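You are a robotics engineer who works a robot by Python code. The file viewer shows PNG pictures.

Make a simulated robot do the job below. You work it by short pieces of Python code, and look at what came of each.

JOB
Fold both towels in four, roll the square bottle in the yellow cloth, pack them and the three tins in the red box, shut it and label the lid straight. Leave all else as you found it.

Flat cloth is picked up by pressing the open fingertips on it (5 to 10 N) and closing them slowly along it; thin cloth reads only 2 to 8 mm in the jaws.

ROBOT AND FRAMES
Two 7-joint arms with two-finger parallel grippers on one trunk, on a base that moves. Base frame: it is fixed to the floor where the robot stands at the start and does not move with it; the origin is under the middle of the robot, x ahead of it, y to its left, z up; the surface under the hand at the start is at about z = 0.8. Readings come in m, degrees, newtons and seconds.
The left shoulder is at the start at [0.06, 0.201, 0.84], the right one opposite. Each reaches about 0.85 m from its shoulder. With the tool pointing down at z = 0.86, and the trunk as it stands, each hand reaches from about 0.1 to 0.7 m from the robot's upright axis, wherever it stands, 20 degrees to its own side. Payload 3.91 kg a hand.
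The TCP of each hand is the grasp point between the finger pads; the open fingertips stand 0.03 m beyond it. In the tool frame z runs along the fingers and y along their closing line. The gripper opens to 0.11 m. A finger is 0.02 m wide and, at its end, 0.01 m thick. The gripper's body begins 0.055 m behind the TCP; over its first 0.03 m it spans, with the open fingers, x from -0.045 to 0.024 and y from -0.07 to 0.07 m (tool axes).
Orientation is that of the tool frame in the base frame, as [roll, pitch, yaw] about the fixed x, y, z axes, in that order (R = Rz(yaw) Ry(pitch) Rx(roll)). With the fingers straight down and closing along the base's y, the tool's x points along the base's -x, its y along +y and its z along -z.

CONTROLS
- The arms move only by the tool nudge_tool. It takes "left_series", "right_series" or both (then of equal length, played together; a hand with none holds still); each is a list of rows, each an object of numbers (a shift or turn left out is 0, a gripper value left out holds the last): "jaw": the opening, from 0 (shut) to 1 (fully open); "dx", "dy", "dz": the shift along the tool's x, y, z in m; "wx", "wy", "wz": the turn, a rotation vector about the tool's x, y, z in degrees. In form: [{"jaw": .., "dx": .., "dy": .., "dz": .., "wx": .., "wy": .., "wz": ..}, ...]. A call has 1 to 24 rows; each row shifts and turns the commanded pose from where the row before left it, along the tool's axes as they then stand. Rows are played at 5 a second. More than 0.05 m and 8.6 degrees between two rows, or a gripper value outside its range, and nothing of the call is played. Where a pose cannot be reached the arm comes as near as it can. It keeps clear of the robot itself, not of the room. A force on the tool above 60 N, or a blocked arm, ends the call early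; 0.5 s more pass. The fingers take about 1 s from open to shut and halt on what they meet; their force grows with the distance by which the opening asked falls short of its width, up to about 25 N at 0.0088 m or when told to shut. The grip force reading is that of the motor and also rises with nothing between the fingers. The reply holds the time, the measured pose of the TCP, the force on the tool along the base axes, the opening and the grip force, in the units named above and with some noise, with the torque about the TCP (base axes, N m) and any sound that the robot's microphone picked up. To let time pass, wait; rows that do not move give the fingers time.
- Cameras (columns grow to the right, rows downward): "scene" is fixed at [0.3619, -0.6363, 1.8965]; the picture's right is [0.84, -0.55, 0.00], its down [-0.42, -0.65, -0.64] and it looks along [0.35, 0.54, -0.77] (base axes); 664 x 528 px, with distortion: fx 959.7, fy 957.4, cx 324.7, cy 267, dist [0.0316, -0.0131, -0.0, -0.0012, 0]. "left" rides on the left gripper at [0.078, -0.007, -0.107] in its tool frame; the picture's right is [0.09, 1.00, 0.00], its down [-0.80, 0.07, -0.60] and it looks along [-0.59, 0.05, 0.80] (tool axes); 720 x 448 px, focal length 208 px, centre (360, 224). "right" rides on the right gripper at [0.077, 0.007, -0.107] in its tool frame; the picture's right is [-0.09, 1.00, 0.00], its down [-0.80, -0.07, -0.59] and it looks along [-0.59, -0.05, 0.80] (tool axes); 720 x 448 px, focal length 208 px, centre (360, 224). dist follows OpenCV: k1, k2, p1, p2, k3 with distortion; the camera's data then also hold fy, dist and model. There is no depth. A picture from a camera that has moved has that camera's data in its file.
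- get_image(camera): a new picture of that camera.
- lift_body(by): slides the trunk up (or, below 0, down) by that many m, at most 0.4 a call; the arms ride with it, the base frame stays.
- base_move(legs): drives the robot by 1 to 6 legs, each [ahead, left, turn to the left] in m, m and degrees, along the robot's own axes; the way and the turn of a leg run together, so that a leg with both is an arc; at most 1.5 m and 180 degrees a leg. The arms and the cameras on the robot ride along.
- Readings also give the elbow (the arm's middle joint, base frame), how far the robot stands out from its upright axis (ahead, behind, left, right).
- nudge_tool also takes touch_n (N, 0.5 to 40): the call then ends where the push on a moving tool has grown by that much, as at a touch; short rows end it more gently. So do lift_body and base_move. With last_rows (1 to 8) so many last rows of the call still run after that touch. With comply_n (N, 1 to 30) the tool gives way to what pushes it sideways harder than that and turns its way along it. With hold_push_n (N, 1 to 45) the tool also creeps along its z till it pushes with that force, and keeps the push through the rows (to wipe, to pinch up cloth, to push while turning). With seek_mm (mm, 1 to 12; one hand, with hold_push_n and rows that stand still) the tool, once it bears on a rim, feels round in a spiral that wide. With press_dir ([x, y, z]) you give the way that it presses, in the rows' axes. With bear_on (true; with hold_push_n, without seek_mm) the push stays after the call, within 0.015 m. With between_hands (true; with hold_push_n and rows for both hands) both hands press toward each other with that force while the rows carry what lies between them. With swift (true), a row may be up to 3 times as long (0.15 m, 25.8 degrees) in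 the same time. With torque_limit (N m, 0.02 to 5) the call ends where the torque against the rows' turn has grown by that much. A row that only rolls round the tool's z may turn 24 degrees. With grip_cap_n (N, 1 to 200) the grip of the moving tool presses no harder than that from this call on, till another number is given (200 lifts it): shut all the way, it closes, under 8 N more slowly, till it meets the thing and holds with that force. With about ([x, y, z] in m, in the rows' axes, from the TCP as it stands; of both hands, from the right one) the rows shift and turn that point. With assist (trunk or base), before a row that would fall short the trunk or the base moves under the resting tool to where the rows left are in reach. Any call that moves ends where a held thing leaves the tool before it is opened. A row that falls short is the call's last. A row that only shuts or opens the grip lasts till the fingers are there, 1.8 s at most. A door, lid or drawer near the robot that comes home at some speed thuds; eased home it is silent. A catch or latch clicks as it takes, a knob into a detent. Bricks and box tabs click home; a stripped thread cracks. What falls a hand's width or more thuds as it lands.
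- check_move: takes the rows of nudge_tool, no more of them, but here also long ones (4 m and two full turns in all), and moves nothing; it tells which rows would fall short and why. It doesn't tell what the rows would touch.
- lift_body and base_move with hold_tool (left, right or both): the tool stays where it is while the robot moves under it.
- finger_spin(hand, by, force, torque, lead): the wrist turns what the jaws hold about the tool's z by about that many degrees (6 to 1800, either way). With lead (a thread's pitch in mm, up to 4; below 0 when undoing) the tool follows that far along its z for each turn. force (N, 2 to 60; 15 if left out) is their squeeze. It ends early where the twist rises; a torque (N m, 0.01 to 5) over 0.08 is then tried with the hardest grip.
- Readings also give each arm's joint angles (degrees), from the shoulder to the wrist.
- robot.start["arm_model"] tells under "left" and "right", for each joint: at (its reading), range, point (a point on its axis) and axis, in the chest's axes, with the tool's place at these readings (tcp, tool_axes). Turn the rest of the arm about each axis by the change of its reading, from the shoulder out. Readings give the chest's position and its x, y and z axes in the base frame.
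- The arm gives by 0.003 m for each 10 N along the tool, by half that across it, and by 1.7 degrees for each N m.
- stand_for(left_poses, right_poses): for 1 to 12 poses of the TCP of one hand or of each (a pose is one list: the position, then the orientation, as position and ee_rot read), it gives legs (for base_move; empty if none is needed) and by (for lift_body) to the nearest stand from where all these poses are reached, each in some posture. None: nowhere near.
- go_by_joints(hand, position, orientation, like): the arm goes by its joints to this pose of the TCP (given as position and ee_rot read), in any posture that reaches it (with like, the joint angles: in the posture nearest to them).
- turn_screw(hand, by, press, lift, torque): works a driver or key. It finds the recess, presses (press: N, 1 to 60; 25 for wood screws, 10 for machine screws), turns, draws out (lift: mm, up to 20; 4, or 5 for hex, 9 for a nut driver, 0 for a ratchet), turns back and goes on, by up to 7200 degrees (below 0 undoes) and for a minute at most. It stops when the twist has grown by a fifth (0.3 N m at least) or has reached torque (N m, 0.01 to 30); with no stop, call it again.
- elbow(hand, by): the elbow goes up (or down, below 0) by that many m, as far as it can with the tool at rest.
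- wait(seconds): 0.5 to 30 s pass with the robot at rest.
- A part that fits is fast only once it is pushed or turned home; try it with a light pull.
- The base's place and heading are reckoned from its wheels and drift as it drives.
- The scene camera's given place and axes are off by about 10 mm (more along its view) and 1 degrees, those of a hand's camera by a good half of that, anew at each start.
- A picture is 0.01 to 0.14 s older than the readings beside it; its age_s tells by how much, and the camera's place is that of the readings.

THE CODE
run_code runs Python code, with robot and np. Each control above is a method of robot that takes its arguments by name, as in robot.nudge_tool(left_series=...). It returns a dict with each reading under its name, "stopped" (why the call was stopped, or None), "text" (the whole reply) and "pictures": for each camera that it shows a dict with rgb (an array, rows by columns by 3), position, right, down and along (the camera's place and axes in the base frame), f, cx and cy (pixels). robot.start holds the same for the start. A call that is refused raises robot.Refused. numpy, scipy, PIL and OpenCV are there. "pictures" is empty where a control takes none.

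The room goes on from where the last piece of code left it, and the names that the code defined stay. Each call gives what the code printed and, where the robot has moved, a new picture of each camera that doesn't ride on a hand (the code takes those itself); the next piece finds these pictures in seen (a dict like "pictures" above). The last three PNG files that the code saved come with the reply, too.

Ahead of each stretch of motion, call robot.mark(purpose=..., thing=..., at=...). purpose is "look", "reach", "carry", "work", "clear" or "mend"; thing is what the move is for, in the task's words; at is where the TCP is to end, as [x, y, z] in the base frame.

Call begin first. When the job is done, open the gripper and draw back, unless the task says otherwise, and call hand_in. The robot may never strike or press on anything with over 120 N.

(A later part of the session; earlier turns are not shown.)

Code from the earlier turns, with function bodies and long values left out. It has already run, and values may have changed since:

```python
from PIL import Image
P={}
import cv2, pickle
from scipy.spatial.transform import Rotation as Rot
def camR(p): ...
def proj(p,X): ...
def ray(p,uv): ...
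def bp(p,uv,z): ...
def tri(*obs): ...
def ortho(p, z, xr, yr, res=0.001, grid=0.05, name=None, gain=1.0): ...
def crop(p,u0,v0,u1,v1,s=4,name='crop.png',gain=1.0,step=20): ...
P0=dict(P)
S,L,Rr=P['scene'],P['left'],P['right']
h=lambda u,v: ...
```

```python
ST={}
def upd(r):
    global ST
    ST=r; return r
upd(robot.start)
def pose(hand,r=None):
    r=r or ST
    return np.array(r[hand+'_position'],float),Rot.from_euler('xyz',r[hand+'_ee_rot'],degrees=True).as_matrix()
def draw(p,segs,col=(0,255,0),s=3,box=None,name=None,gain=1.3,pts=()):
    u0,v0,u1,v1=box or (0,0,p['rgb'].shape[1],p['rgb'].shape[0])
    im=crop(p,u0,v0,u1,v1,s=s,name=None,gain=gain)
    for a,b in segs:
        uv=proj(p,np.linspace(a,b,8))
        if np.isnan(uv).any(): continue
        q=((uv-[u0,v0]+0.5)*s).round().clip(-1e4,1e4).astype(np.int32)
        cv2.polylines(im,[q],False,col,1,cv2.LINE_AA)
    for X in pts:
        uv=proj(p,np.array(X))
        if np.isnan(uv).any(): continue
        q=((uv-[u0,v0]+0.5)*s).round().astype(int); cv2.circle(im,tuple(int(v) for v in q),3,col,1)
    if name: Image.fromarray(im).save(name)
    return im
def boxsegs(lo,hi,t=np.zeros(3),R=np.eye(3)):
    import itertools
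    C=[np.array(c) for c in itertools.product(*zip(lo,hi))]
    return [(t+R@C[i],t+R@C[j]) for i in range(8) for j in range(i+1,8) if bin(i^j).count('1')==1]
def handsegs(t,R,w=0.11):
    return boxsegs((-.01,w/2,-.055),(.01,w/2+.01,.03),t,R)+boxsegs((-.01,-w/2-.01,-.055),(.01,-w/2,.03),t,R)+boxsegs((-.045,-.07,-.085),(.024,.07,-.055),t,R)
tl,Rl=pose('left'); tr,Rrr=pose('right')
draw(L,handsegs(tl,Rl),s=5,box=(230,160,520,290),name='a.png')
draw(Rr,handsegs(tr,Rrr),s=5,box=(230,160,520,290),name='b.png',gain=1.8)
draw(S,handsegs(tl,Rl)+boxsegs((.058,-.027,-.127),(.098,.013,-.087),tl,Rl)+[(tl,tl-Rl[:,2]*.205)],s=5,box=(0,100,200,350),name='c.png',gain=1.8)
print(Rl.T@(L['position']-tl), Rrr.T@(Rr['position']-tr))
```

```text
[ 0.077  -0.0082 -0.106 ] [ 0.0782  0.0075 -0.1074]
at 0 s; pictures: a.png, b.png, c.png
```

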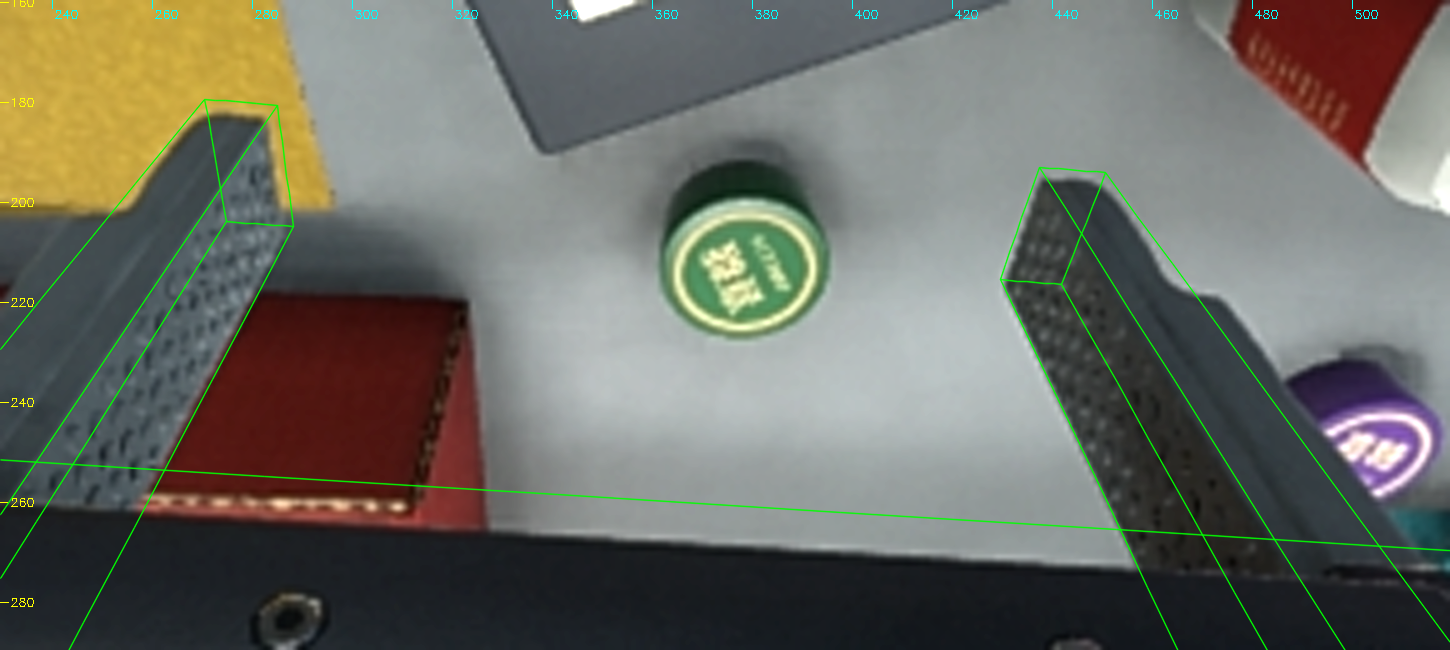

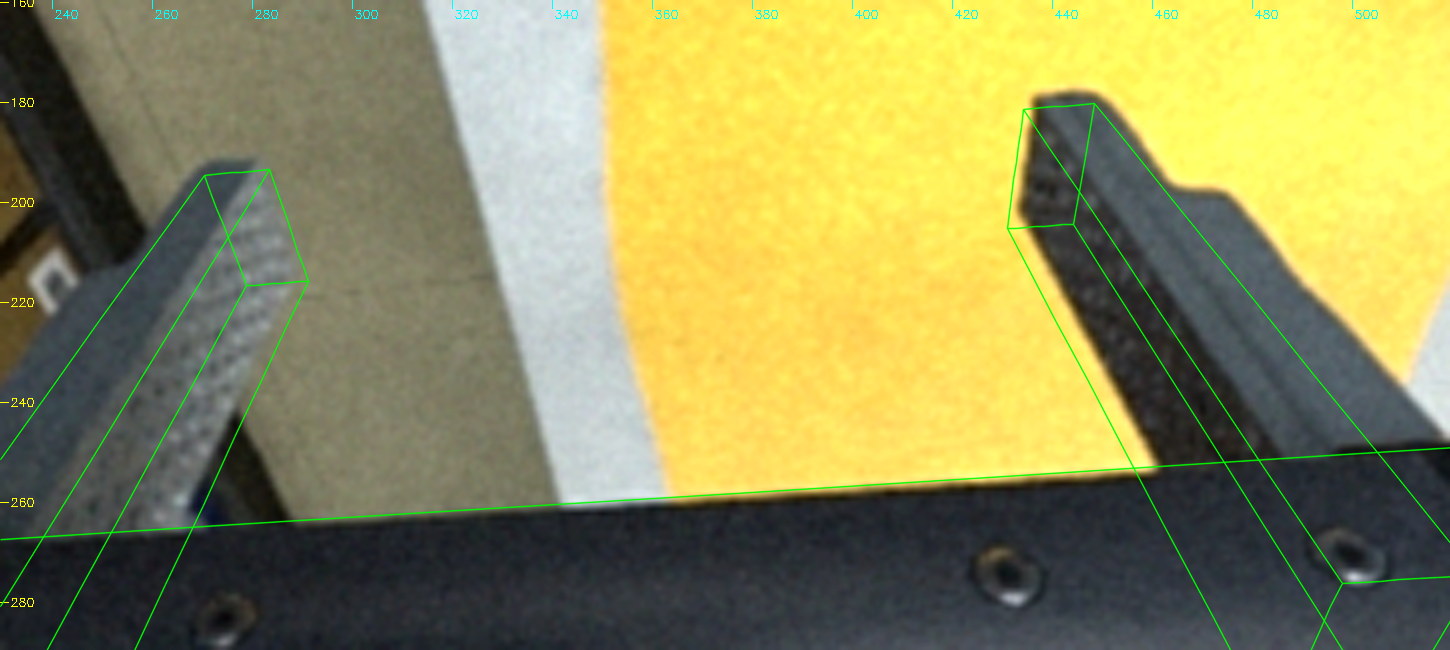

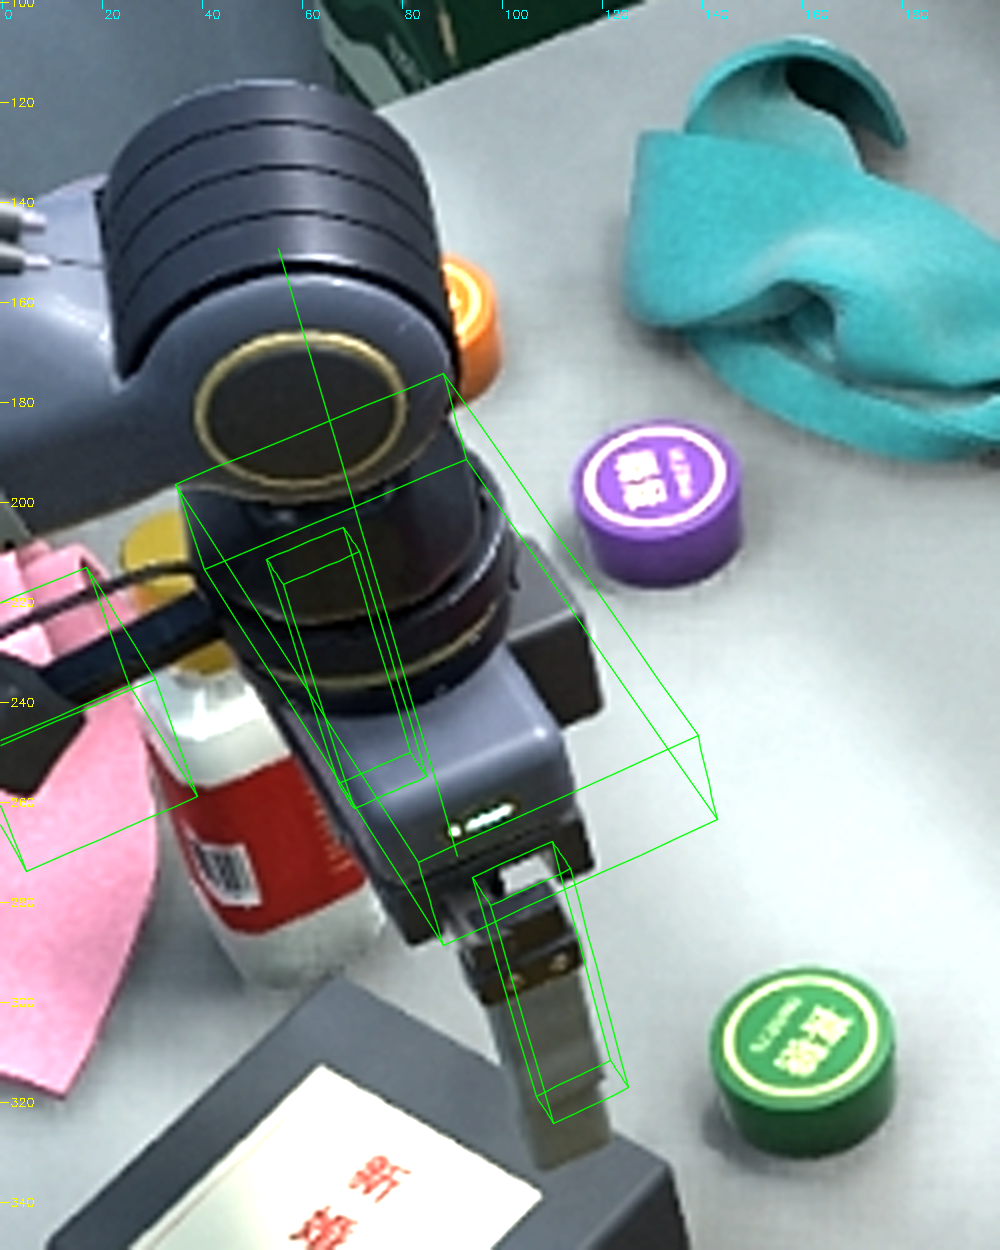

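```python
def tiles(items,name,rad=12,s=10,gain=1.5,cols=6):
    T=[]
    for lab,p,(u,v) in items:
        M=np.array([[s,0,rad*s-u*s],[0,s,rad*s-v*s]],float)
        im=cv2.warpAffine(p['rgb'],M,(2*rad*s,2*rad*s),flags=cv2.INTER_CUBIC)
        im=np.clip(im*gain,0,255).astype(np.uint8); c=rad*s
        for k in range(-rad,rad+1,2):
            if k: 
                cv2.circle(im,(c+k*s,c),1,(0,255,0),-1); cv2.circle(im,(c,c+k*s),1,(0,255,0),-1)
        cv2.circle(im,(c,c),3,(0,255,255),1)
        cv2.putText(im,f'{lab} {u:.1f},{v:.1f}',(2,12),0,0.42,(255,255,0),1); cv2.rectangle(im,(0,0),(2*c-1,2*c-1),(0,0,0),1); T.append(im)
    while len(T)%cols: T.append(np.zeros_like(T[0]))
    Image.fromarray(np.vstack([np.hstack(T[i:i+cols]) for i in range(0,len(T),cols)])).save(name)
OBS={'yel':{'S':(206.3,380.8),'L':(296.3,201.5)},
'green':{'S':(160.3,306.6),'L':(378.5,213.8),'R':(592,267)},
'purple':{'S':(130.6,195.0),'L':(503,249),'R':(709,283)},
'lab1':{'S':(64,313),'L':(420.3,137)},
'lab2':{'S':(107.5,338.6),'L':(345.8,163.8),'R':(635.7,249.3)},
'lab3':{'S':(46.8,400.8),'L':(286.7,19.7),'R':(656.3,167.7)},
'boxfl':{'S':(207.5,308.3),'L':(311.5,261.5)},
'boxfr':{'S':(336.5,473.5),'L':(79.5,255.7)},
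'boxflb':{'S':(212,348.5),'L':(323,219.7)},
'boxfrb':{'S':(336.7,512),'L':(139,214.5)},
'pinkA':{'S':(12.2,318.3),'L':(496,74.3)}}
PP={'S':S,'L':L,'R':Rr}
tiles([(k+n,PP[n],uv) for k,d in OBS.items() for n,uv in d.items()],'a.png')
```

```text
at 0 s; pictures: a.png
```

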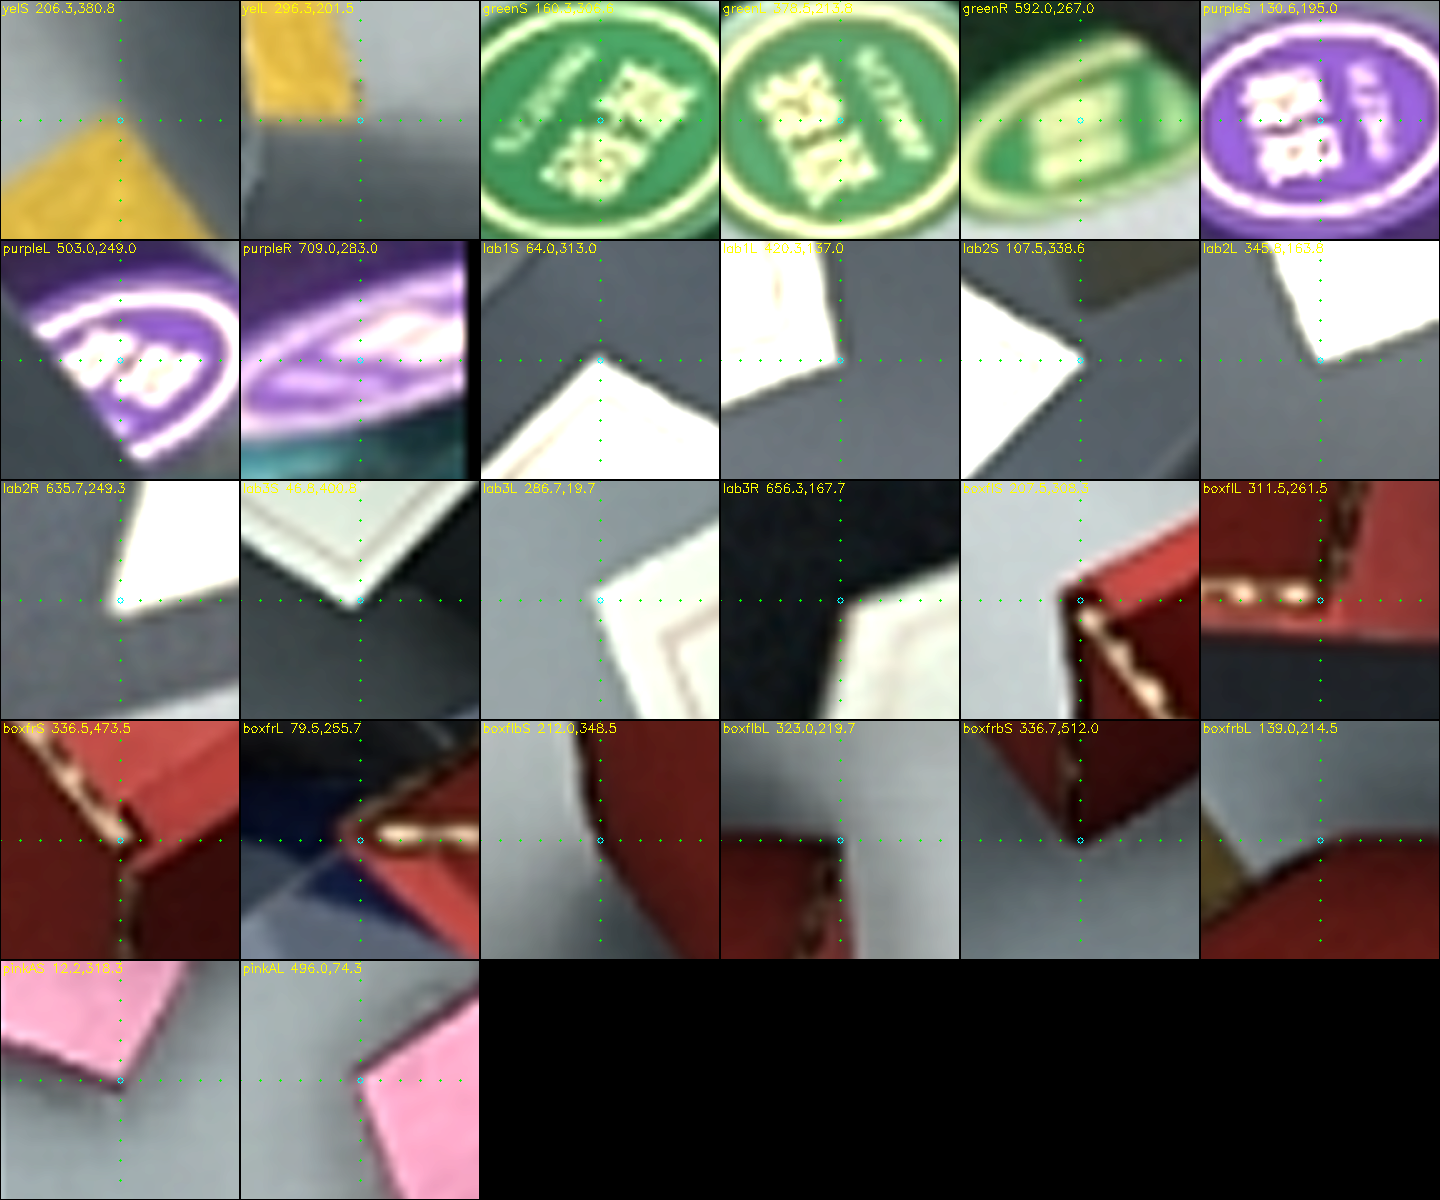

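```python
from scipy.optimize import least_squares
OBS={'yel':{'S':(206.0,380.0),'L':(296.3,201.8)},
'green':{'S':(160.5,306.2),'L':(378.3,213.7),'R':(592.3,267.6)},
'purple':{'S':(130.5,195.2),'L':(502,251.5)},
'lab1':{'S':(64,312.5),'L':(420.3,137)},
'lab2':{'S':(108,338.8),'L':(345.8,164),'R':(634.7,250.8)},
'lab3':{'S':(46.5,401.5),'L':(285.3,19.2),'R':(656.8,167.7)},
'boxfl':{'S':(207.5,309.0),'L':(311.7,261.2)},
'boxfr':{'S':(337.3,473.8),'L':(80.5,255.2)},
'boxflb':{'S':(211.8,348.5),'L':(323.2,219.3)},
'boxfrb':{'S':(336.7,512.6),'L':(139,214.3)},
'pinkA':{'S':(12.2,318.8),'L':(495.5,74.0)}}
CAL={'scene':np.zeros(6),'left':np.zeros(6),'right':np.zeros(6)}
def corr(p,d):
    q=dict(p); Rc=camR(p); Rn=Rot.from_rotvec(np.radians(d[3:])).as_matrix()@Rc
    q['position']=p['position']+Rc.T@d[:3]*1e-3; q['right'],q['down'],q['along']=Rn; return q
RAW={'S':('scene',P0['scene']),'L':('left',P0['left']),'R':('right',P0['right'])}
# hand cameras in their tool frames
def toolcam(p,t,R):
    q=dict(p); q['position']=R.T@(p['position']-t)
    for k in('right','down','along'): q[k]=R.T@p[k]
    return q
TC={'left':toolcam(P0['left'],tl,Rl),'right':toolcam(P0['right'],tr,Rrr)}
TC['left']['position']=np.array([0.0777,-0.0073,-0.1067]);TC['right']['position']=np.array([0.0774,0.0072,-0.1071])
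FT={'left':[((.01,-.055,.03),(283,183)),((-.01,-.055,.03),(285.5,206.5)),((.01,.055,.03),(437.7,195.3)),((-.01,.055,.03),(430.5,216.5))],
'right':[((.01,-.055,.03),(280.5,191.3)),((-.01,-.055,.03),(288,212.5)),((.01,.055,.03),(436.2,178.8)),((-.01,.055,.03),(433.2,202))]}
SCR={'left':[(218.3,280.5),(287.5,283.5),(446,292.5),(508,296.3)],'right':[(213.5,287),(274,283.5),(431,274.7),(499.5,271)]}
KNOWN=[('S',tl+Rl@[.01,-.065,.03],(107.5,333),1.5),('S',tl+Rl@[-.01,-.065,.03],(121,328),1.5)]
ZT={'yel':0.002,'boxflb':0.0,'boxfrb':0.0,'pinkA':0.004}
ZEQ=[('green','purple'),('lab1','lab2'),('boxfl','boxfr')]
ZTAB=[0.797,0.01]
def bundle(verbose=True):
    names=list(OBS); 
    X0=[tri(*[(corr(RAW[n][1],CAL[RAW[n][0]]),np.array(uv)) for n,uv in OBS[k].items()])[0] for k in names]
    x0=np.concatenate([CAL['scene'],CAL['left'],CAL['right'],[ZTAB[0]],[.022,-.065,.018,.034],np.ravel(X0)])
    def f(x,det=False):
        c={'scene':x[:6],'left':x[6:12],'right':x[12:18]}; zt=x[18]; sx,sz,y1,y2=x[19:23]; X=dict(zip(names,x[23:].reshape(-1,3)))
        C={n:corr(p,c[k]) for n,(k,p) in RAW.items()}; e=[];D={}
        for k in names:
            for n,uv in OBS[k].items():
                d=proj(C[n],X[k])-uv; D[k,n]=d; e+=list(d/0.6)
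        for hd in FT:
            q=corr(TC[hd],c[hd])
            for Xt,uv in FT[hd]: d=proj(q,np.array(Xt))-uv; D[hd,Xt]=d; e+=list(d/0.8)
            for y,uv in zip((-y2,-y1,y1,y2),SCR[hd]): d=proj(q,np.array([sx,y,sz]))-uv; D[hd,round(y,4)]=d; e+=list(d/1.0)
        for n,Xk,uv,sg in KNOWN: d=proj(C[n],Xk)-uv; D[n,uv]=d; e+=list(d/sg)
        for k,dz in ZT.items(): e.append((X[k][2]-zt-dz)/0.001)
        for a,b in ZEQ: e.append((X[a][2]-X[b][2])/0.0005)
        e+=[(zt-ZTAB[0])/ZTAB[1],(sx-.022)/.002]
        e+=list(c['scene']/[6,6,12,.6,.6,.6])+list(c['left']/[3,3,3,.4,.4,.4])+list(c['right']/[3,3,3,.4,.4,.4])
        return (c,zt,X,D) if det else np.nan_to_num(np.array(e),nan=100)
    sc=np.r_[np.ones(18),np.full(len(x0)-18,1e-3)]
    s=least_squares(f,x0,x_scale=sc,loss='soft_l1')
    c,zt,X,D=f(s.x,True); CAL.update(c)
    if verbose:
        print(c,'ztable',zt,s.x[19:23],s.cost)
        for k in X: print(k,X[k],{n:D[k,n].round(1).tolist() for n in OBS[k]})
        print({k:v.round(1).tolist() for k,v in D.items() if k[0] not in X})
    return X
X=bundle()
S,L,Rr=[corr(RAW[n][1],CAL[RAW[n][0]]) for n in 'SLR']
print('cap',tri((S,(34.5,211)),(L,(592,215))))
for uv in [(467.5,160),(474,137),(484,132),(505,134)]: print(bp(L,uv,0.80))
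for uv in [(50,296),(60,297),(75,288)]: print(bp(S,uv,0.80))
```

```text
{'scene': array([ 0.3516, -6.4788,  4.6385, -0.3708, -0.1177,  0.7148]), 'left': array([-0.1453, -0.9403,  3.6791, -0.3666,  0.1594, -0.3577]), 'right': array([ 0.7152,  0.6335,  3.4539,  0.221 ,  0.2002, -0.1167])} ztable 0.7955107151737896 [ 0.0217 -0.0623  0.0251  0.0457] 16.562109684141383
yel [0.6282 0.0602 0.7969] {'S': [-0.2, -0.2], 'L': [-0.3, 0.1]}
green [0.6268 0.1888 0.8189] {'S': [0.1, 0.8], 'L': [0.1, 0.8], 'R': [0.3, -0.3]}
purple [0.6856 0.4126 0.8189] {'S': [-0.1, -0.1], 'L': [-0.1, -0.1]}
lab1 [0.5011 0.2079 0.8726] {'S': [-0.1, 0.1], 'L': [0.0, 0.1]}
lab2 [0.533  0.1381 0.8726] {'S': [-0.1, -0.6], 'L': [-0.1, -0.2], 'R': [-0.2, -0.0]}
lab3 [0.4293 0.09   0.8716] {'S': [0.3, 0.1], 'L': [0.3, -0.6], 'R': [-0.1, 0.7]}
boxfl [0.6608 0.0998 0.889 ] {'S': [0.1, -0.2], 'L': [-0.0, -0.3]}
boxfr [ 0.6741 -0.1937  0.889 ] {'S': [-0.0, -0.1], 'L': [-0.1, 0.0]}
boxflb [0.6597 0.1022 0.7956] {'S': [-0.1, 0.3], 'L': [0.2, 0.3]}
boxfrb [ 0.673  -0.1976  0.7959] {'S': [0.1, 0.1], 'L': [0.1, -0.1]}
pinkA [0.4451 0.2956 0.7996] {'S': [0.2, 0.1], 'L': [0.1, -0.0]}
{('left', (0.01, -0.055, 0.03)): [-0.3, -0.0], ('left', (-0.01, -0.055, 0.03)): [0.8, 1.1], ('left', (0.01, 0.055, 0.03)): [0.3, -0.8], ('left', (-0.01, 0.055, 0.03)): [-0.4, 0.9], ('left', np.float64(-0.0457)): [0.1, 0.3], ('left', np.float64(-0.0251)): [-0.1, 0.8], ('left', np.float64(0.0251)): [-0.1, -0.4], ('left', np.float64(0.0457)): [-0.4, -1.1], ('right', (0.01, -0.055, 0.03)): [0.8, -1.0], ('right', (-0.01, -0.055, 0.03)): [1.4, 0.8], ('right', (0.01, 0.055, 0.03)): [0.1, -1.5], ('right', (-0.01, 0.055, 0.03)): [-0.3, 0.2], ('right', np.float64(-0.0457)): [-0.6, 0.5], ('right', np.float64(-0.0251)): [-0.1, 0.4], ('right', np.float64(0.0251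)): [-0.0, -0.2], ('right', np.float64(0.0457)): [-0.0, -0.5], ('S', (107.5, 333)): [-1.5, 0.3], ('S', (121, 328)): [0.2, -1.8]}
cap (array([0.5236, 0.3165, 0.9595]), [array([0.1, 0.1]), array([ 0.4, -0. ])])
[0.5405 0.3015 0.8   ]
[0.5108 0.2983 0.8   ]
[0.5039 0.3085 0.8   ]
[0.504  0.3363 0.8   ]
[0.5056 0.3061 0.8   ]
[0.517  0.2967 0.8   ]
[0.5419 0.3008 0.8   ]
at 0 s; pictures: none, as the robot has not moved
```

```python
ZT0=0.796
def Rz(a): return Rot.from_euler('z',a,degrees=True).as_matrix()
def Rx(a): return Rot.from_euler('x',a,degrees=True).as_matrix()
def Ry(a): return Rot.from_euler('y',a,degrees=True).as_matrix()
def ring(pts,t,R): 
    q=[t+R@np.array(p) for p in pts]; return [(q[i],q[(i+1)%len(q)]) for i in range(len(q))]
def circ(r,z,n=20): return [(r*np.cos(a),r*np.sin(a),z) for a in np.linspace(0,2*np.pi,n,endpoint=False)]
def octa(a,c,z): return [(a,a-c,z),(a-c,a,z),(-a+c,a,z),(-a,a-c,z),(-a,-a+c,z),(-a+c,-a,z),(a-c,-a,z),(a,-a+c,z)]
def bottle(t,R,a=0.0235,c=0.006,H=0.159):
    s=[]
    for z in (0,0.021,0.079,0.099): s+=ring(octa(a,c,z),t,R)
    for z in (H-.036,H): s+=ring(circ(.016,z),t,R)
    return s
print('label top corner',tri((S,(40.5,257)),(L,(517.5,160))), tri((S,(46.5,286)),(L,(485.5,141))))
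for uv in [(517.5,160),(502.5,191),(527,155),(556,155)]: print(bp(L,uv,0.875))
t=np.array([0.5245,0.3205,ZT0])
a=draw(L,bottle(t,Rz(0)),s=6,box=(455,120,630,245))
b=draw(S,bottle(t,Rz(0)),s=6,box=(10,185,90,310))
Image.fromarray(np.hstack([a,b])).save('a.png')
```

```text
label top corner (array([0.5081, 0.2929, 0.8975]), [array([-0.1,  0.4]), array([0.4, 0.5])]) (array([0.5037, 0.287 , 0.8458]), [array([ 0.6, -0.6]), array([-0. , -1.2])])
[0.514  0.3102 0.875 ]
[0.5485 0.312  0.875 ]
[0.5084 0.317  0.875 ]
[0.506  0.3457 0.875 ]
at 0 s; pictures: a.png
```

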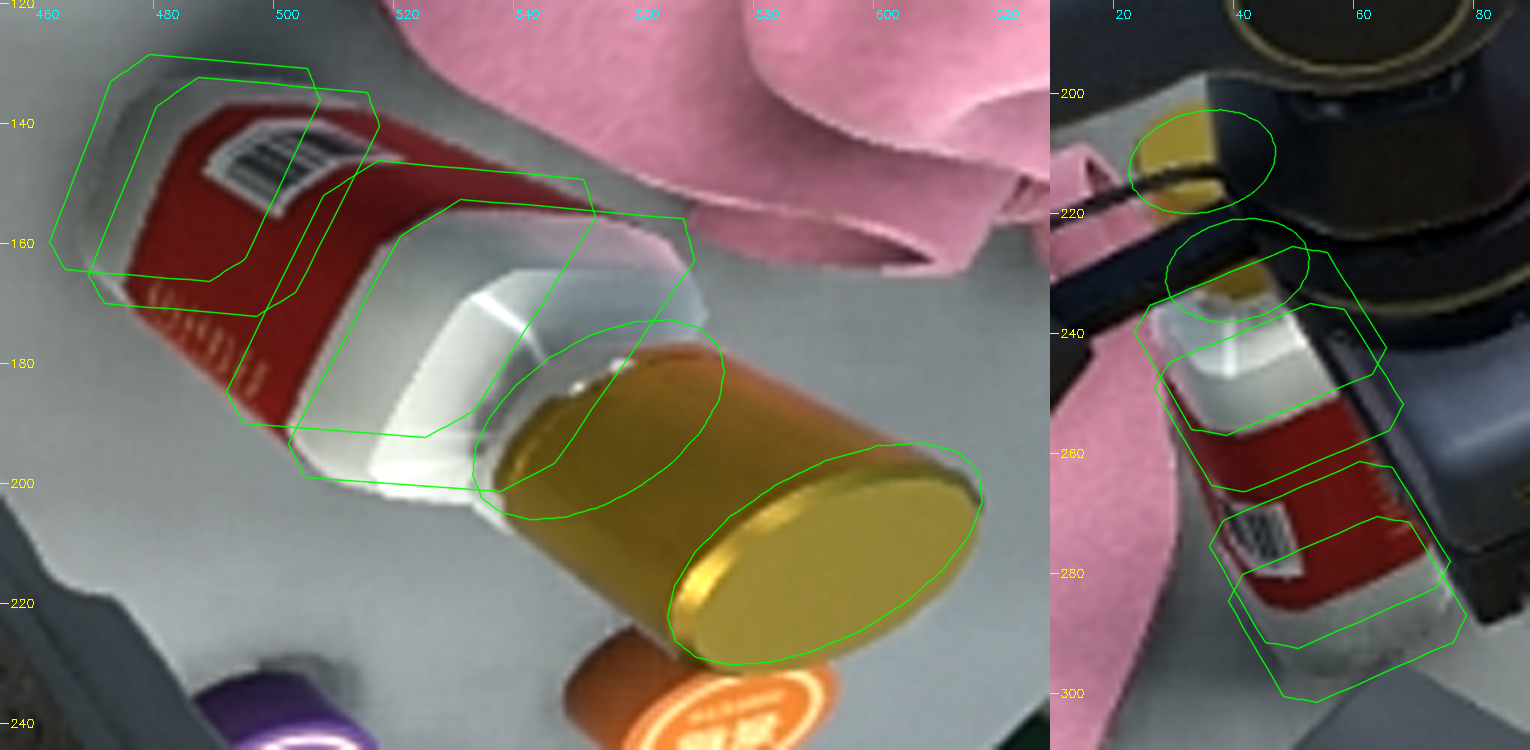

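```python
from scipy.interpolate import PchipInterpolator
from scipy.spatial.transform import Slerp
PIC={}
def snap(tag,cams=('scene','left','right')):
    out=[]
    for c in cams:
        r=robot.get_image(camera=c); p=r['pictures'][c]
        RAWALL[tag+c[0].upper()]=(c,p); q=corr(p,CAL[c]); PIC[tag+c[0].upper()]=q; out.append(q)
    return out
RAWALL=dict(RAW)
def show(p,name,s=2,gain=1.3): return crop(p,0,0,p['rgb'].shape[1],p['rgb'].shape[0],s=s,name=name,gain=gain,step=50)
def brief(r):
    print('t',r.get('time'),'stopped:',r.get('stopped'))
    for hd in('left','right'):
        print(' ',hd,np.array(r[hd+'_position']),np.array(r[hd+'_ee_rot']),'F',np.array(r[hd+'_force']),'w',r[hd+'_grip_width'],'g',r[hd+'_grasp_force'],'q',np.round(r[hd+'_joint angles']).astype(int))
    extra=[l for l in r['text'].split('\n') if not l.startswith(('left_','right_','time','chest axes','stands out'))]
    print('  ',' | '.join(extra))
robot.mark(purpose='reach',thing='square bottle',at=[0.51,0.317,0.86])
r=upd(robot.lift_body(by=0.18)); brief(r)
S,L,Rr=snap('a')
show(L,'a.png'); show(Rr,'b.png',gain=1.8)
ortho(L,ZT0,(0.25,0.95),(0.0,0.9),0.0007,name='c.png',gain=1.2);
```

```text
t 2.8 stopped: None
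  left [0.5321 0.1541 1.1583] [180.   -0.1 180. ] F [-0.5  0.1 -0.5] w 0.11 g 0.1 q [-20  33  -2  52 -18 101  16]
  right [ 0.4115 -0.1721  1.1217] [180.   -0.2 180. ] F [ 0.  -0.1  0.3] w 0.11 g 0.1 q [-17  11   4  88 -19  88  24]
   trunk travel left (down, up): [-0.464, 0.126] | robot x, y, heading: [0.0041, -0.0002, -0.3] | chest position: [0.002, -0.0002, 1.02]
at 3 s; pictures: scene, a.png, b.png, c.png
```

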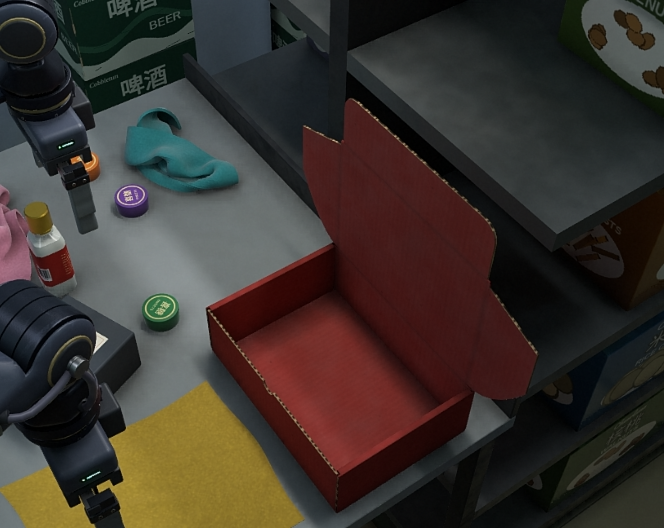

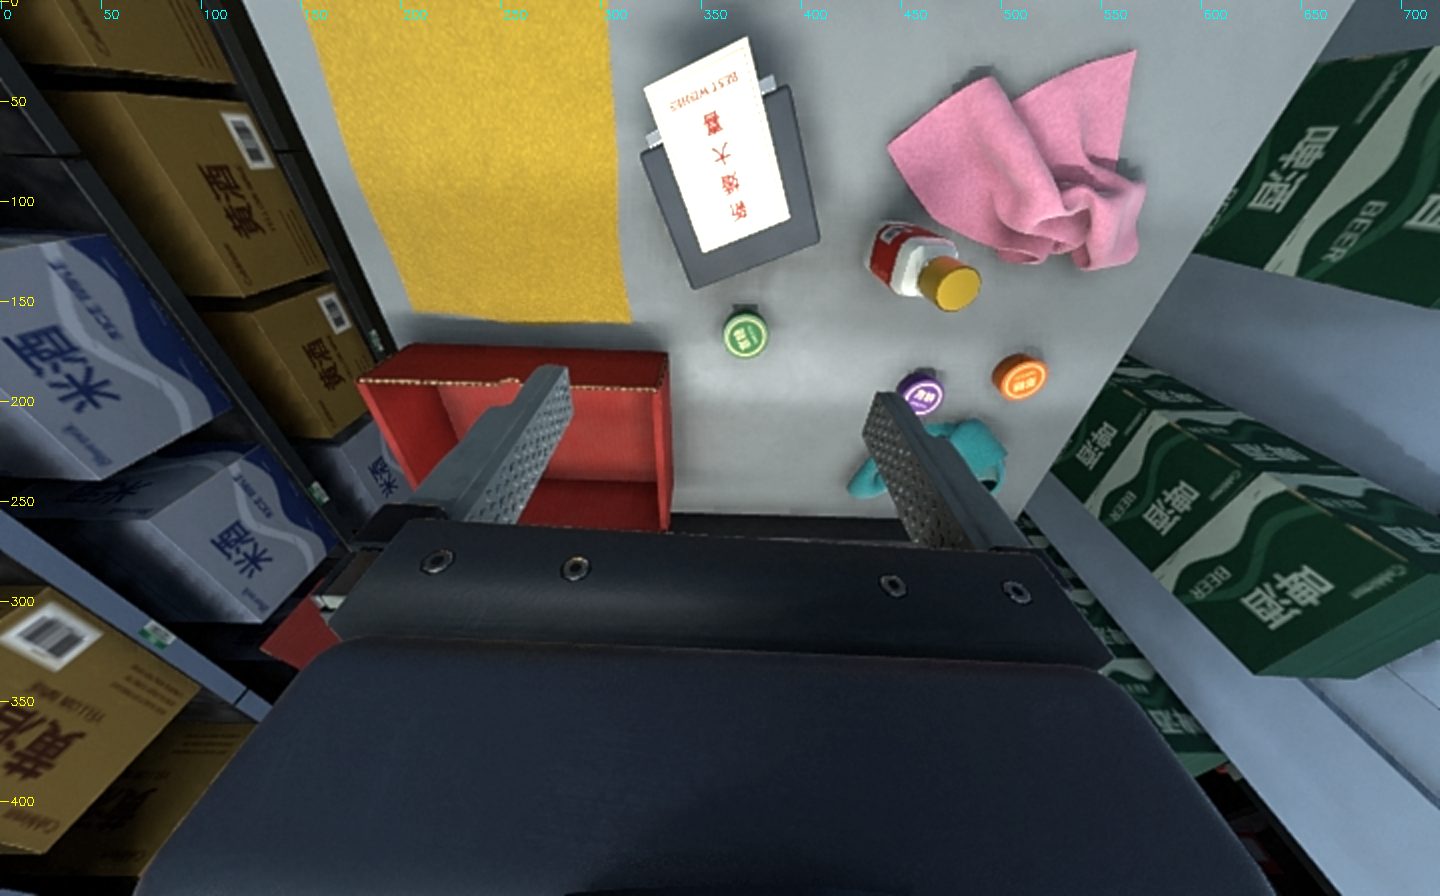

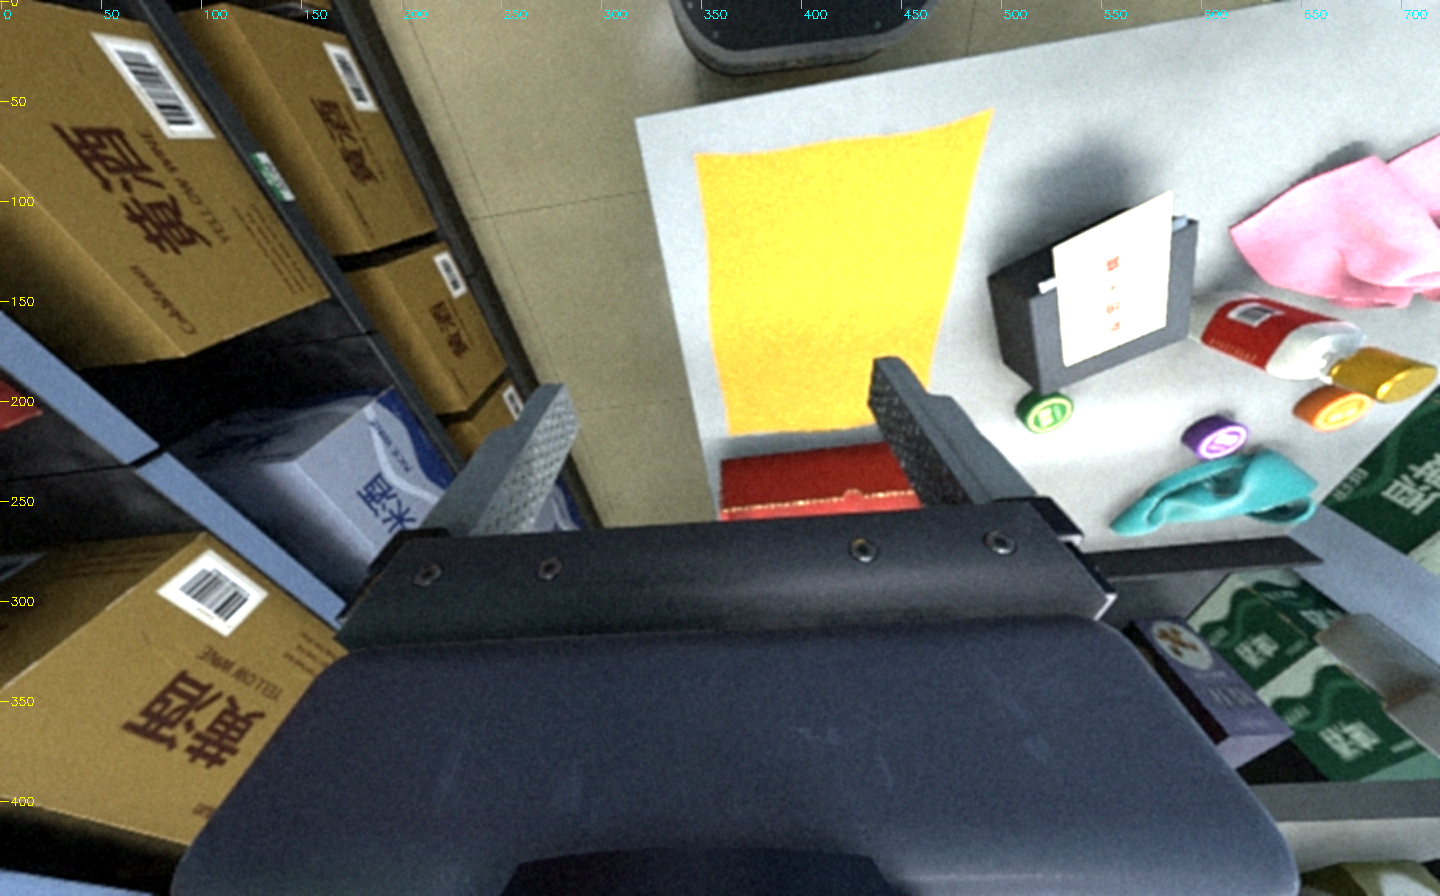

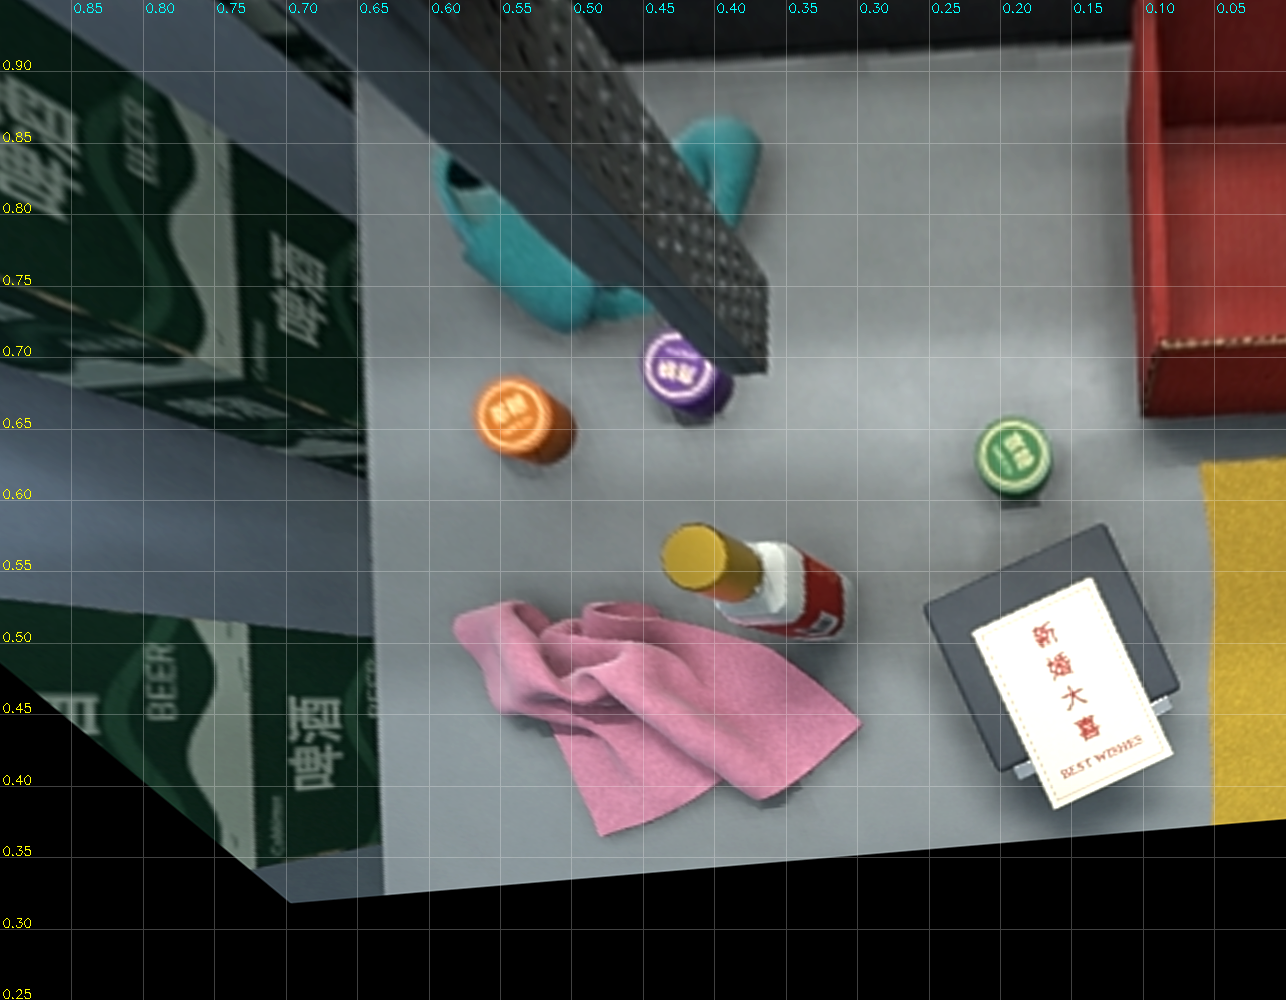

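```python
for k in 'LR': RAW['a'+k]=RAWALL['a'+k]
X=bundle(False)
items=[]
for k in ['yel','green','purple','lab1','lab2','lab3','boxfl','boxfr','boxflb','boxfrb','pinkA']:
    for n in('aL','aR'):
        q=corr(RAW[n][1],CAL[RAW[n][0]]); items.append((k+n,q,tuple(proj(q,X[k]))))
tiles(items,'a.png',gain=1.1)
L0=corr(RAW['L'][1],CAL['left']);R0=corr(RAW['R'][1],CAL['right'])
print('crate corner',tri((L0,(616,328)),(L,(586,250.5))))
for z in (0,0.25,0.5): print(z,bp(L,(632,135),z),bp(L,(680,26),z))
for z in (0.05,0.15,0.25): print('base',z,[bp(Rr,uv,z) for uv in[(336,0),(368,37),(430,28),(468,2)]])
for uv in [(317.5,59),(620,5)]: print('table',bp(Rr,uv,ZT0))
for uv in [(347,77),(496,54),(365,218)]: print('yellow',bp(Rr,uv,ZT0+.002))
for uv in [(346.5,144),(410,120),(320.5,77),(394,43),(374,18.5)]: print('disp',bp(L,uv,0.872))
crop(Rr,300,0,520,70,s=6,name='b.png',gain=3);
```

```text
crate corner (array([0.7564, 0.6487, 0.91  ]), [array([34.4,  2.1]), array([-22.6,   2.7])])
0 [0.6135 1.7307 0.    ] [0.1694 1.5544 0.    ]
0.25 [0.5824 1.4165 0.25  ] [0.2264 1.2751 0.25  ]
0.5 [0.5514 1.1022 0.5   ] [0.2834 0.9958 0.5   ]
base 0.05 [array([ 0.1088, -0.2372,  0.05  ]), array([ 0.2282, -0.1197,  0.05  ]), array([0.2236, 0.1383, 0.05  ]), array([0.1611, 0.279 , 0.05  ])]
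base 0.15 [array([ 0.1281, -0.231 ,  0.15  ]), array([ 0.2373, -0.1235,  0.15  ]), array([0.2332, 0.1126, 0.15  ]), array([0.176 , 0.2413, 0.15  ])]
base 0.25 [array([ 0.1474, -0.2248,  0.25  ]), array([ 0.2465, -0.1273,  0.25  ]), array([0.2427, 0.0869, 0.25  ]), array([0.1909, 0.2037, 0.25  ])]
table [ 0.3159 -0.2314  0.796 ]
table [0.2951 0.2182 0.796 ]
yellow [ 0.3439 -0.1866  0.798 ]
yellow [0.3356 0.0545 0.798 ]
yellow [ 0.6353 -0.1785  0.798 ]
disp [0.5624 0.1315 0.872 ]
disp [0.5141 0.2371 0.872 ]
disp [0.4669 0.0875 0.872 ]
disp [0.4186 0.1923 0.872 ]
disp [0.3962 0.161  0.872 ]
at 3 s; pictures: a.png, b.png
```

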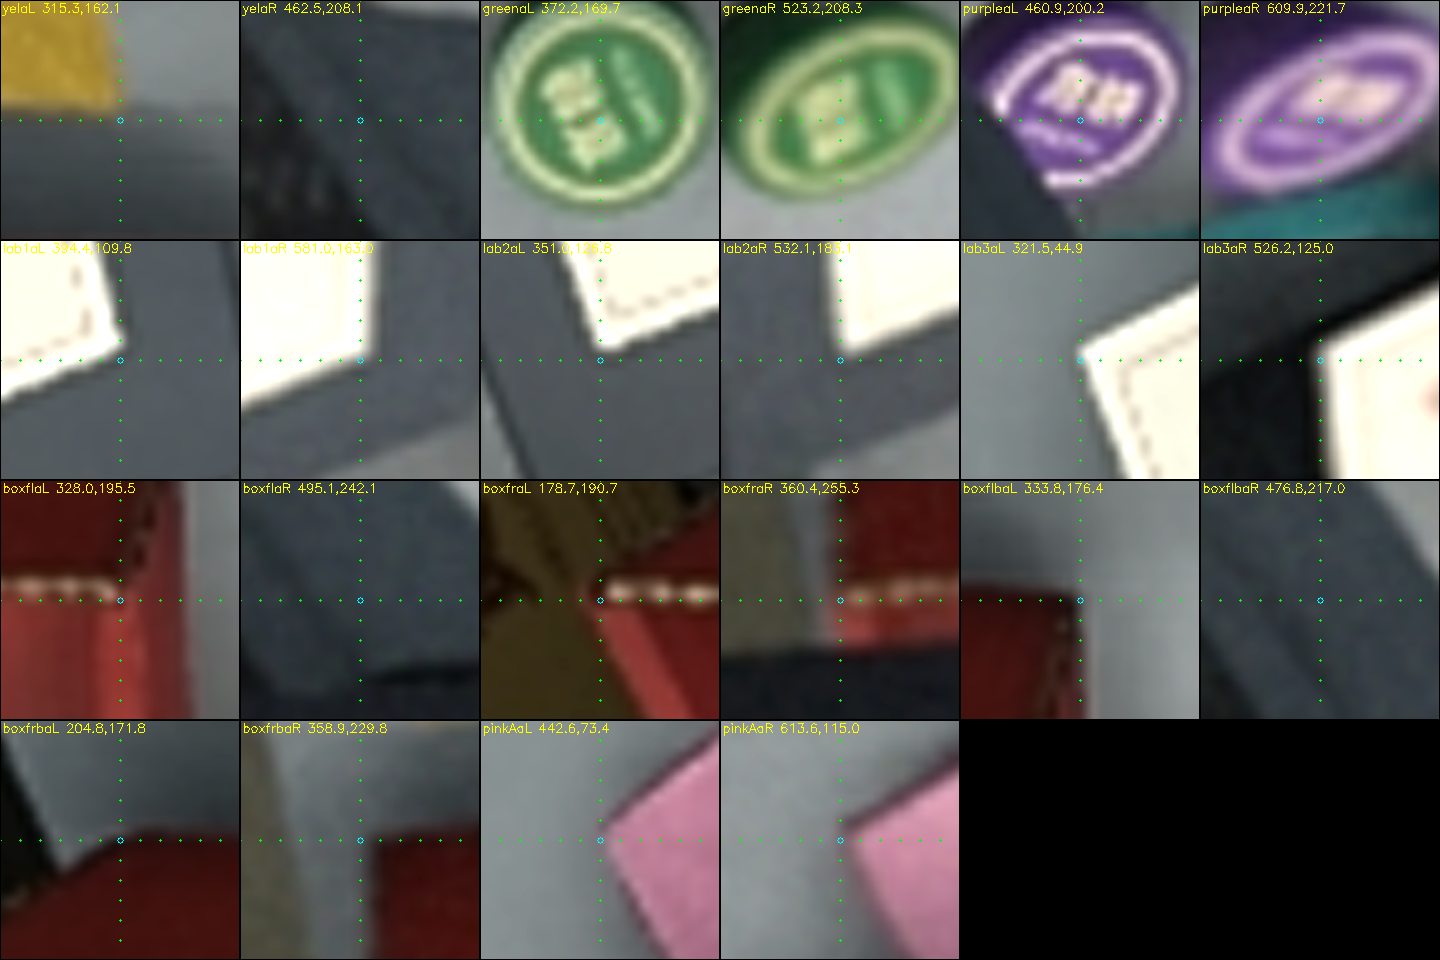

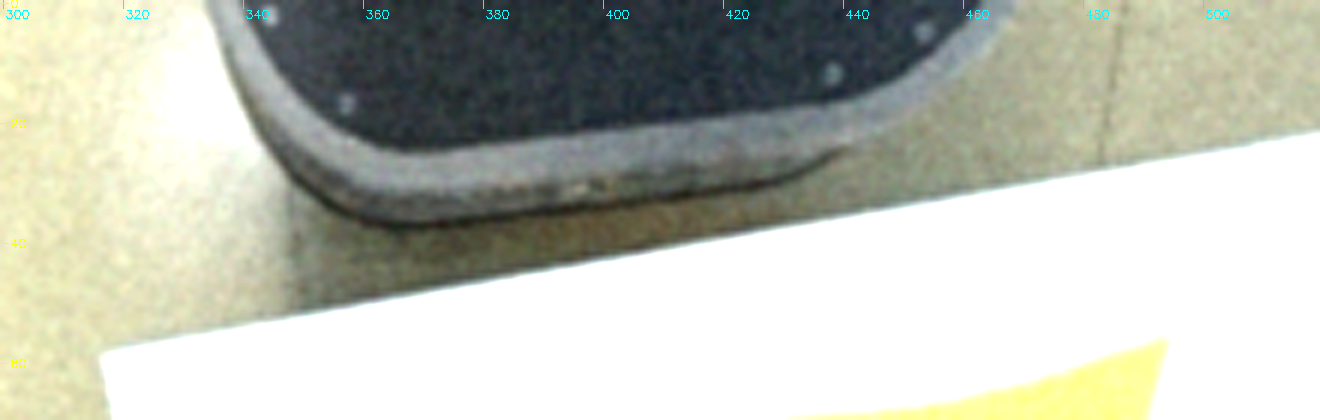

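```python
add={'yel':{'aL':(315.6,161.3)},'green':{'aL':(372.2,167.8),'aR':(523.8,207.4)},'purple':{'aL':(461.3,198.8),'aR':(610.3,220.4)},
'lab1':{'aL':(394.9,108.6),'aR':(582,162.2)},'lab2':{'aL':(351,125.8),'aR':(531.9,182.4)},'lab3':{'aL':(321.2,44.3),'aR':(526,123.8)},
'boxfl':{'aL':(328.2,194.5)},'boxfr':{'aL':(178.8,189.8),'aR':(360.5,254.8)},'boxflb':{'aL':(334.2,175.6)},'boxfrb':{'aL':(204.8,171.2),'aR':(360,229.2)},'pinkA':{'aL':(443,72.8),'aR':(613.9,114.2)}}
for k in add: OBS[k].update(add[k])
X=bundle()
robot.mark(purpose='reach',thing='square bottle',at=[0.51,0.317,0.86])
r=upd(robot.base_move(legs=[[0,0.40,0]])); brief(r)
S,L,Rr=snap('b')
show(L,'a.png',gain=1.0); show(Rr,'b.png',gain=1.2)
ortho(L,ZT0,(0.25,0.95),(0.0,0.9),0.0007,name='c.png',gain=1.1);
```

```text
{'scene': array([-0.8294, -3.8976,  9.4987, -0.5293, -0.1141,  0.8603]), 'left': array([-0.1107, -1.9884,  3.5667,  0.016 ,  0.1974, -0.292 ]), 'right': array([ 0.7393, -0.4134,  3.3762,  0.6241,  0.1913, -0.1774])} ztable 0.7973654687003133 [ 0.0219 -0.0618  0.0253  0.0461] 22.855279720437764
yel [0.6283 0.0606 0.7987] {'S': [-0.2, -0.3], 'L': [-0.3, -0.0], 'aL': [-0.2, 0.1]}
green [0.6263 0.1882 0.8209] {'S': [0.0, 0.9], 'L': [-0.0, 0.5], 'R': [0.8, -0.7], 'aL': [0.0, 1.0], 'aR': [-0.3, 0.0]}
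purple [0.6845 0.4113 0.8209] {'S': [-0.1, -0.0], 'L': [0.1, -0.4], 'aL': [-0.2, 0.5], 'aR': [0.0, 0.2]}
lab1 [0.5012 0.2075 0.8737] {'S': [-0.3, -0.0], 'L': [0.3, 0.0], 'aL': [-0.3, 0.2], 'aR': [-0.5, -0.1]}
lab2 [0.5332 0.1377 0.8736] {'S': [-0.0, -0.5], 'L': [-0.4, -0.1], 'R': [-0.1, -0.2], 'aL': [0.0, 0.2], 'aR': [0.4, -0.0]}
lab3 [0.43   0.0899 0.8718] {'S': [0.2, 0.2], 'L': [0.1, -0.5], 'R': [-0.3, 1.0], 'aL': [0.4, -0.4], 'aR': [0.4, 0.4]}
boxfl [0.6602 0.0999 0.8907] {'S': [0.0, -0.2], 'L': [-0.1, -0.4], 'aL': [-0.1, 0.3]}
boxfr [ 0.6739 -0.1927  0.8907] {'S': [0.1, 0.1], 'L': [-0.0, -0.0], 'aL': [-0.1, 0.1], 'aR': [0.4, -0.1]}
boxflb [0.6596 0.1025 0.7975] {'S': [-0.0, 0.2], 'L': [0.3, 0.2], 'aL': [-0.2, 0.0]}
boxfrb [ 0.6732 -0.1961  0.7982] {'S': [0.0, 0.0], 'L': [0.3, -0.2], 'aL': [0.1, -0.0], 'aR': [-0.6, 0.1]}
pinkA [0.4461 0.2943 0.8012] {'S': [0.5, 0.0], 'L': [0.2, -0.0], 'aL': [-0.3, -0.2], 'aR': [0.2, 0.0]}
{('left', (0.01, -0.055, 0.03)): [-0.2, -0.0], ('left', (-0.01, -0.055, 0.03)): [1.0, 1.0], ('left', (0.01, 0.055, 0.03)): [0.4, -0.6], ('left', (-0.01, 0.055, 0.03)): [-0.3, 1.0], ('left', np.float64(-0.0461)): [0.1, 0.2], ('left', np.float64(-0.0253)): [-0.1, 0.7], ('left', np.float64(0.0253)): [-0.2, -0.3], ('left', np.float64(0.0461)): [-0.5, -1.0], ('right', (0.01, -0.055, 0.03)): [0.7, -0.9], ('right', (-0.01, -0.055, 0.03)): [1.4, 0.8], ('right', (0.01, 0.055, 0.03)): [0.1, -1.5], ('right', (-0.01, 0.055, 0.03)): [-0.4, 0.1], ('right', np.float64(-0.0461)): [-0.6, 0.6], ('right', np.float64(-0.0253)): [-0.1, 0.4], ('right', np.float64(0.0253)): [-0.0, -0.2], ('right', np.float64(0.0461)): [0.0, -0.6], ('S', (107.5, 333)): [-1.6, 0.5], ('S', (121, 328)): [0.2, -1.5]}
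t 5.3 stopped: None
  left [0.5327 0.542  1.1589] [180.   -0.1 179.8] F [-0.3  0.   0. ] w 0.11 g 0.1 q [-20  34  -2  52 -18 101  16]
  right [0.4112 0.2164 1.1222] [179.9  -0.1 179.8] F [ 0.  -0.2  0.2] w 0.11 g 0.0 q [-17  11   4  88 -20  88  24]
   trunk travel left (down, up): [-0.464, 0.126] | robot x, y, heading: [0.0005, 0.3917, -0.3] | chest position: [0.0023, 0.3896, 1.02]
at 5 s; pictures: scene, a.png, b.png, c.png
```

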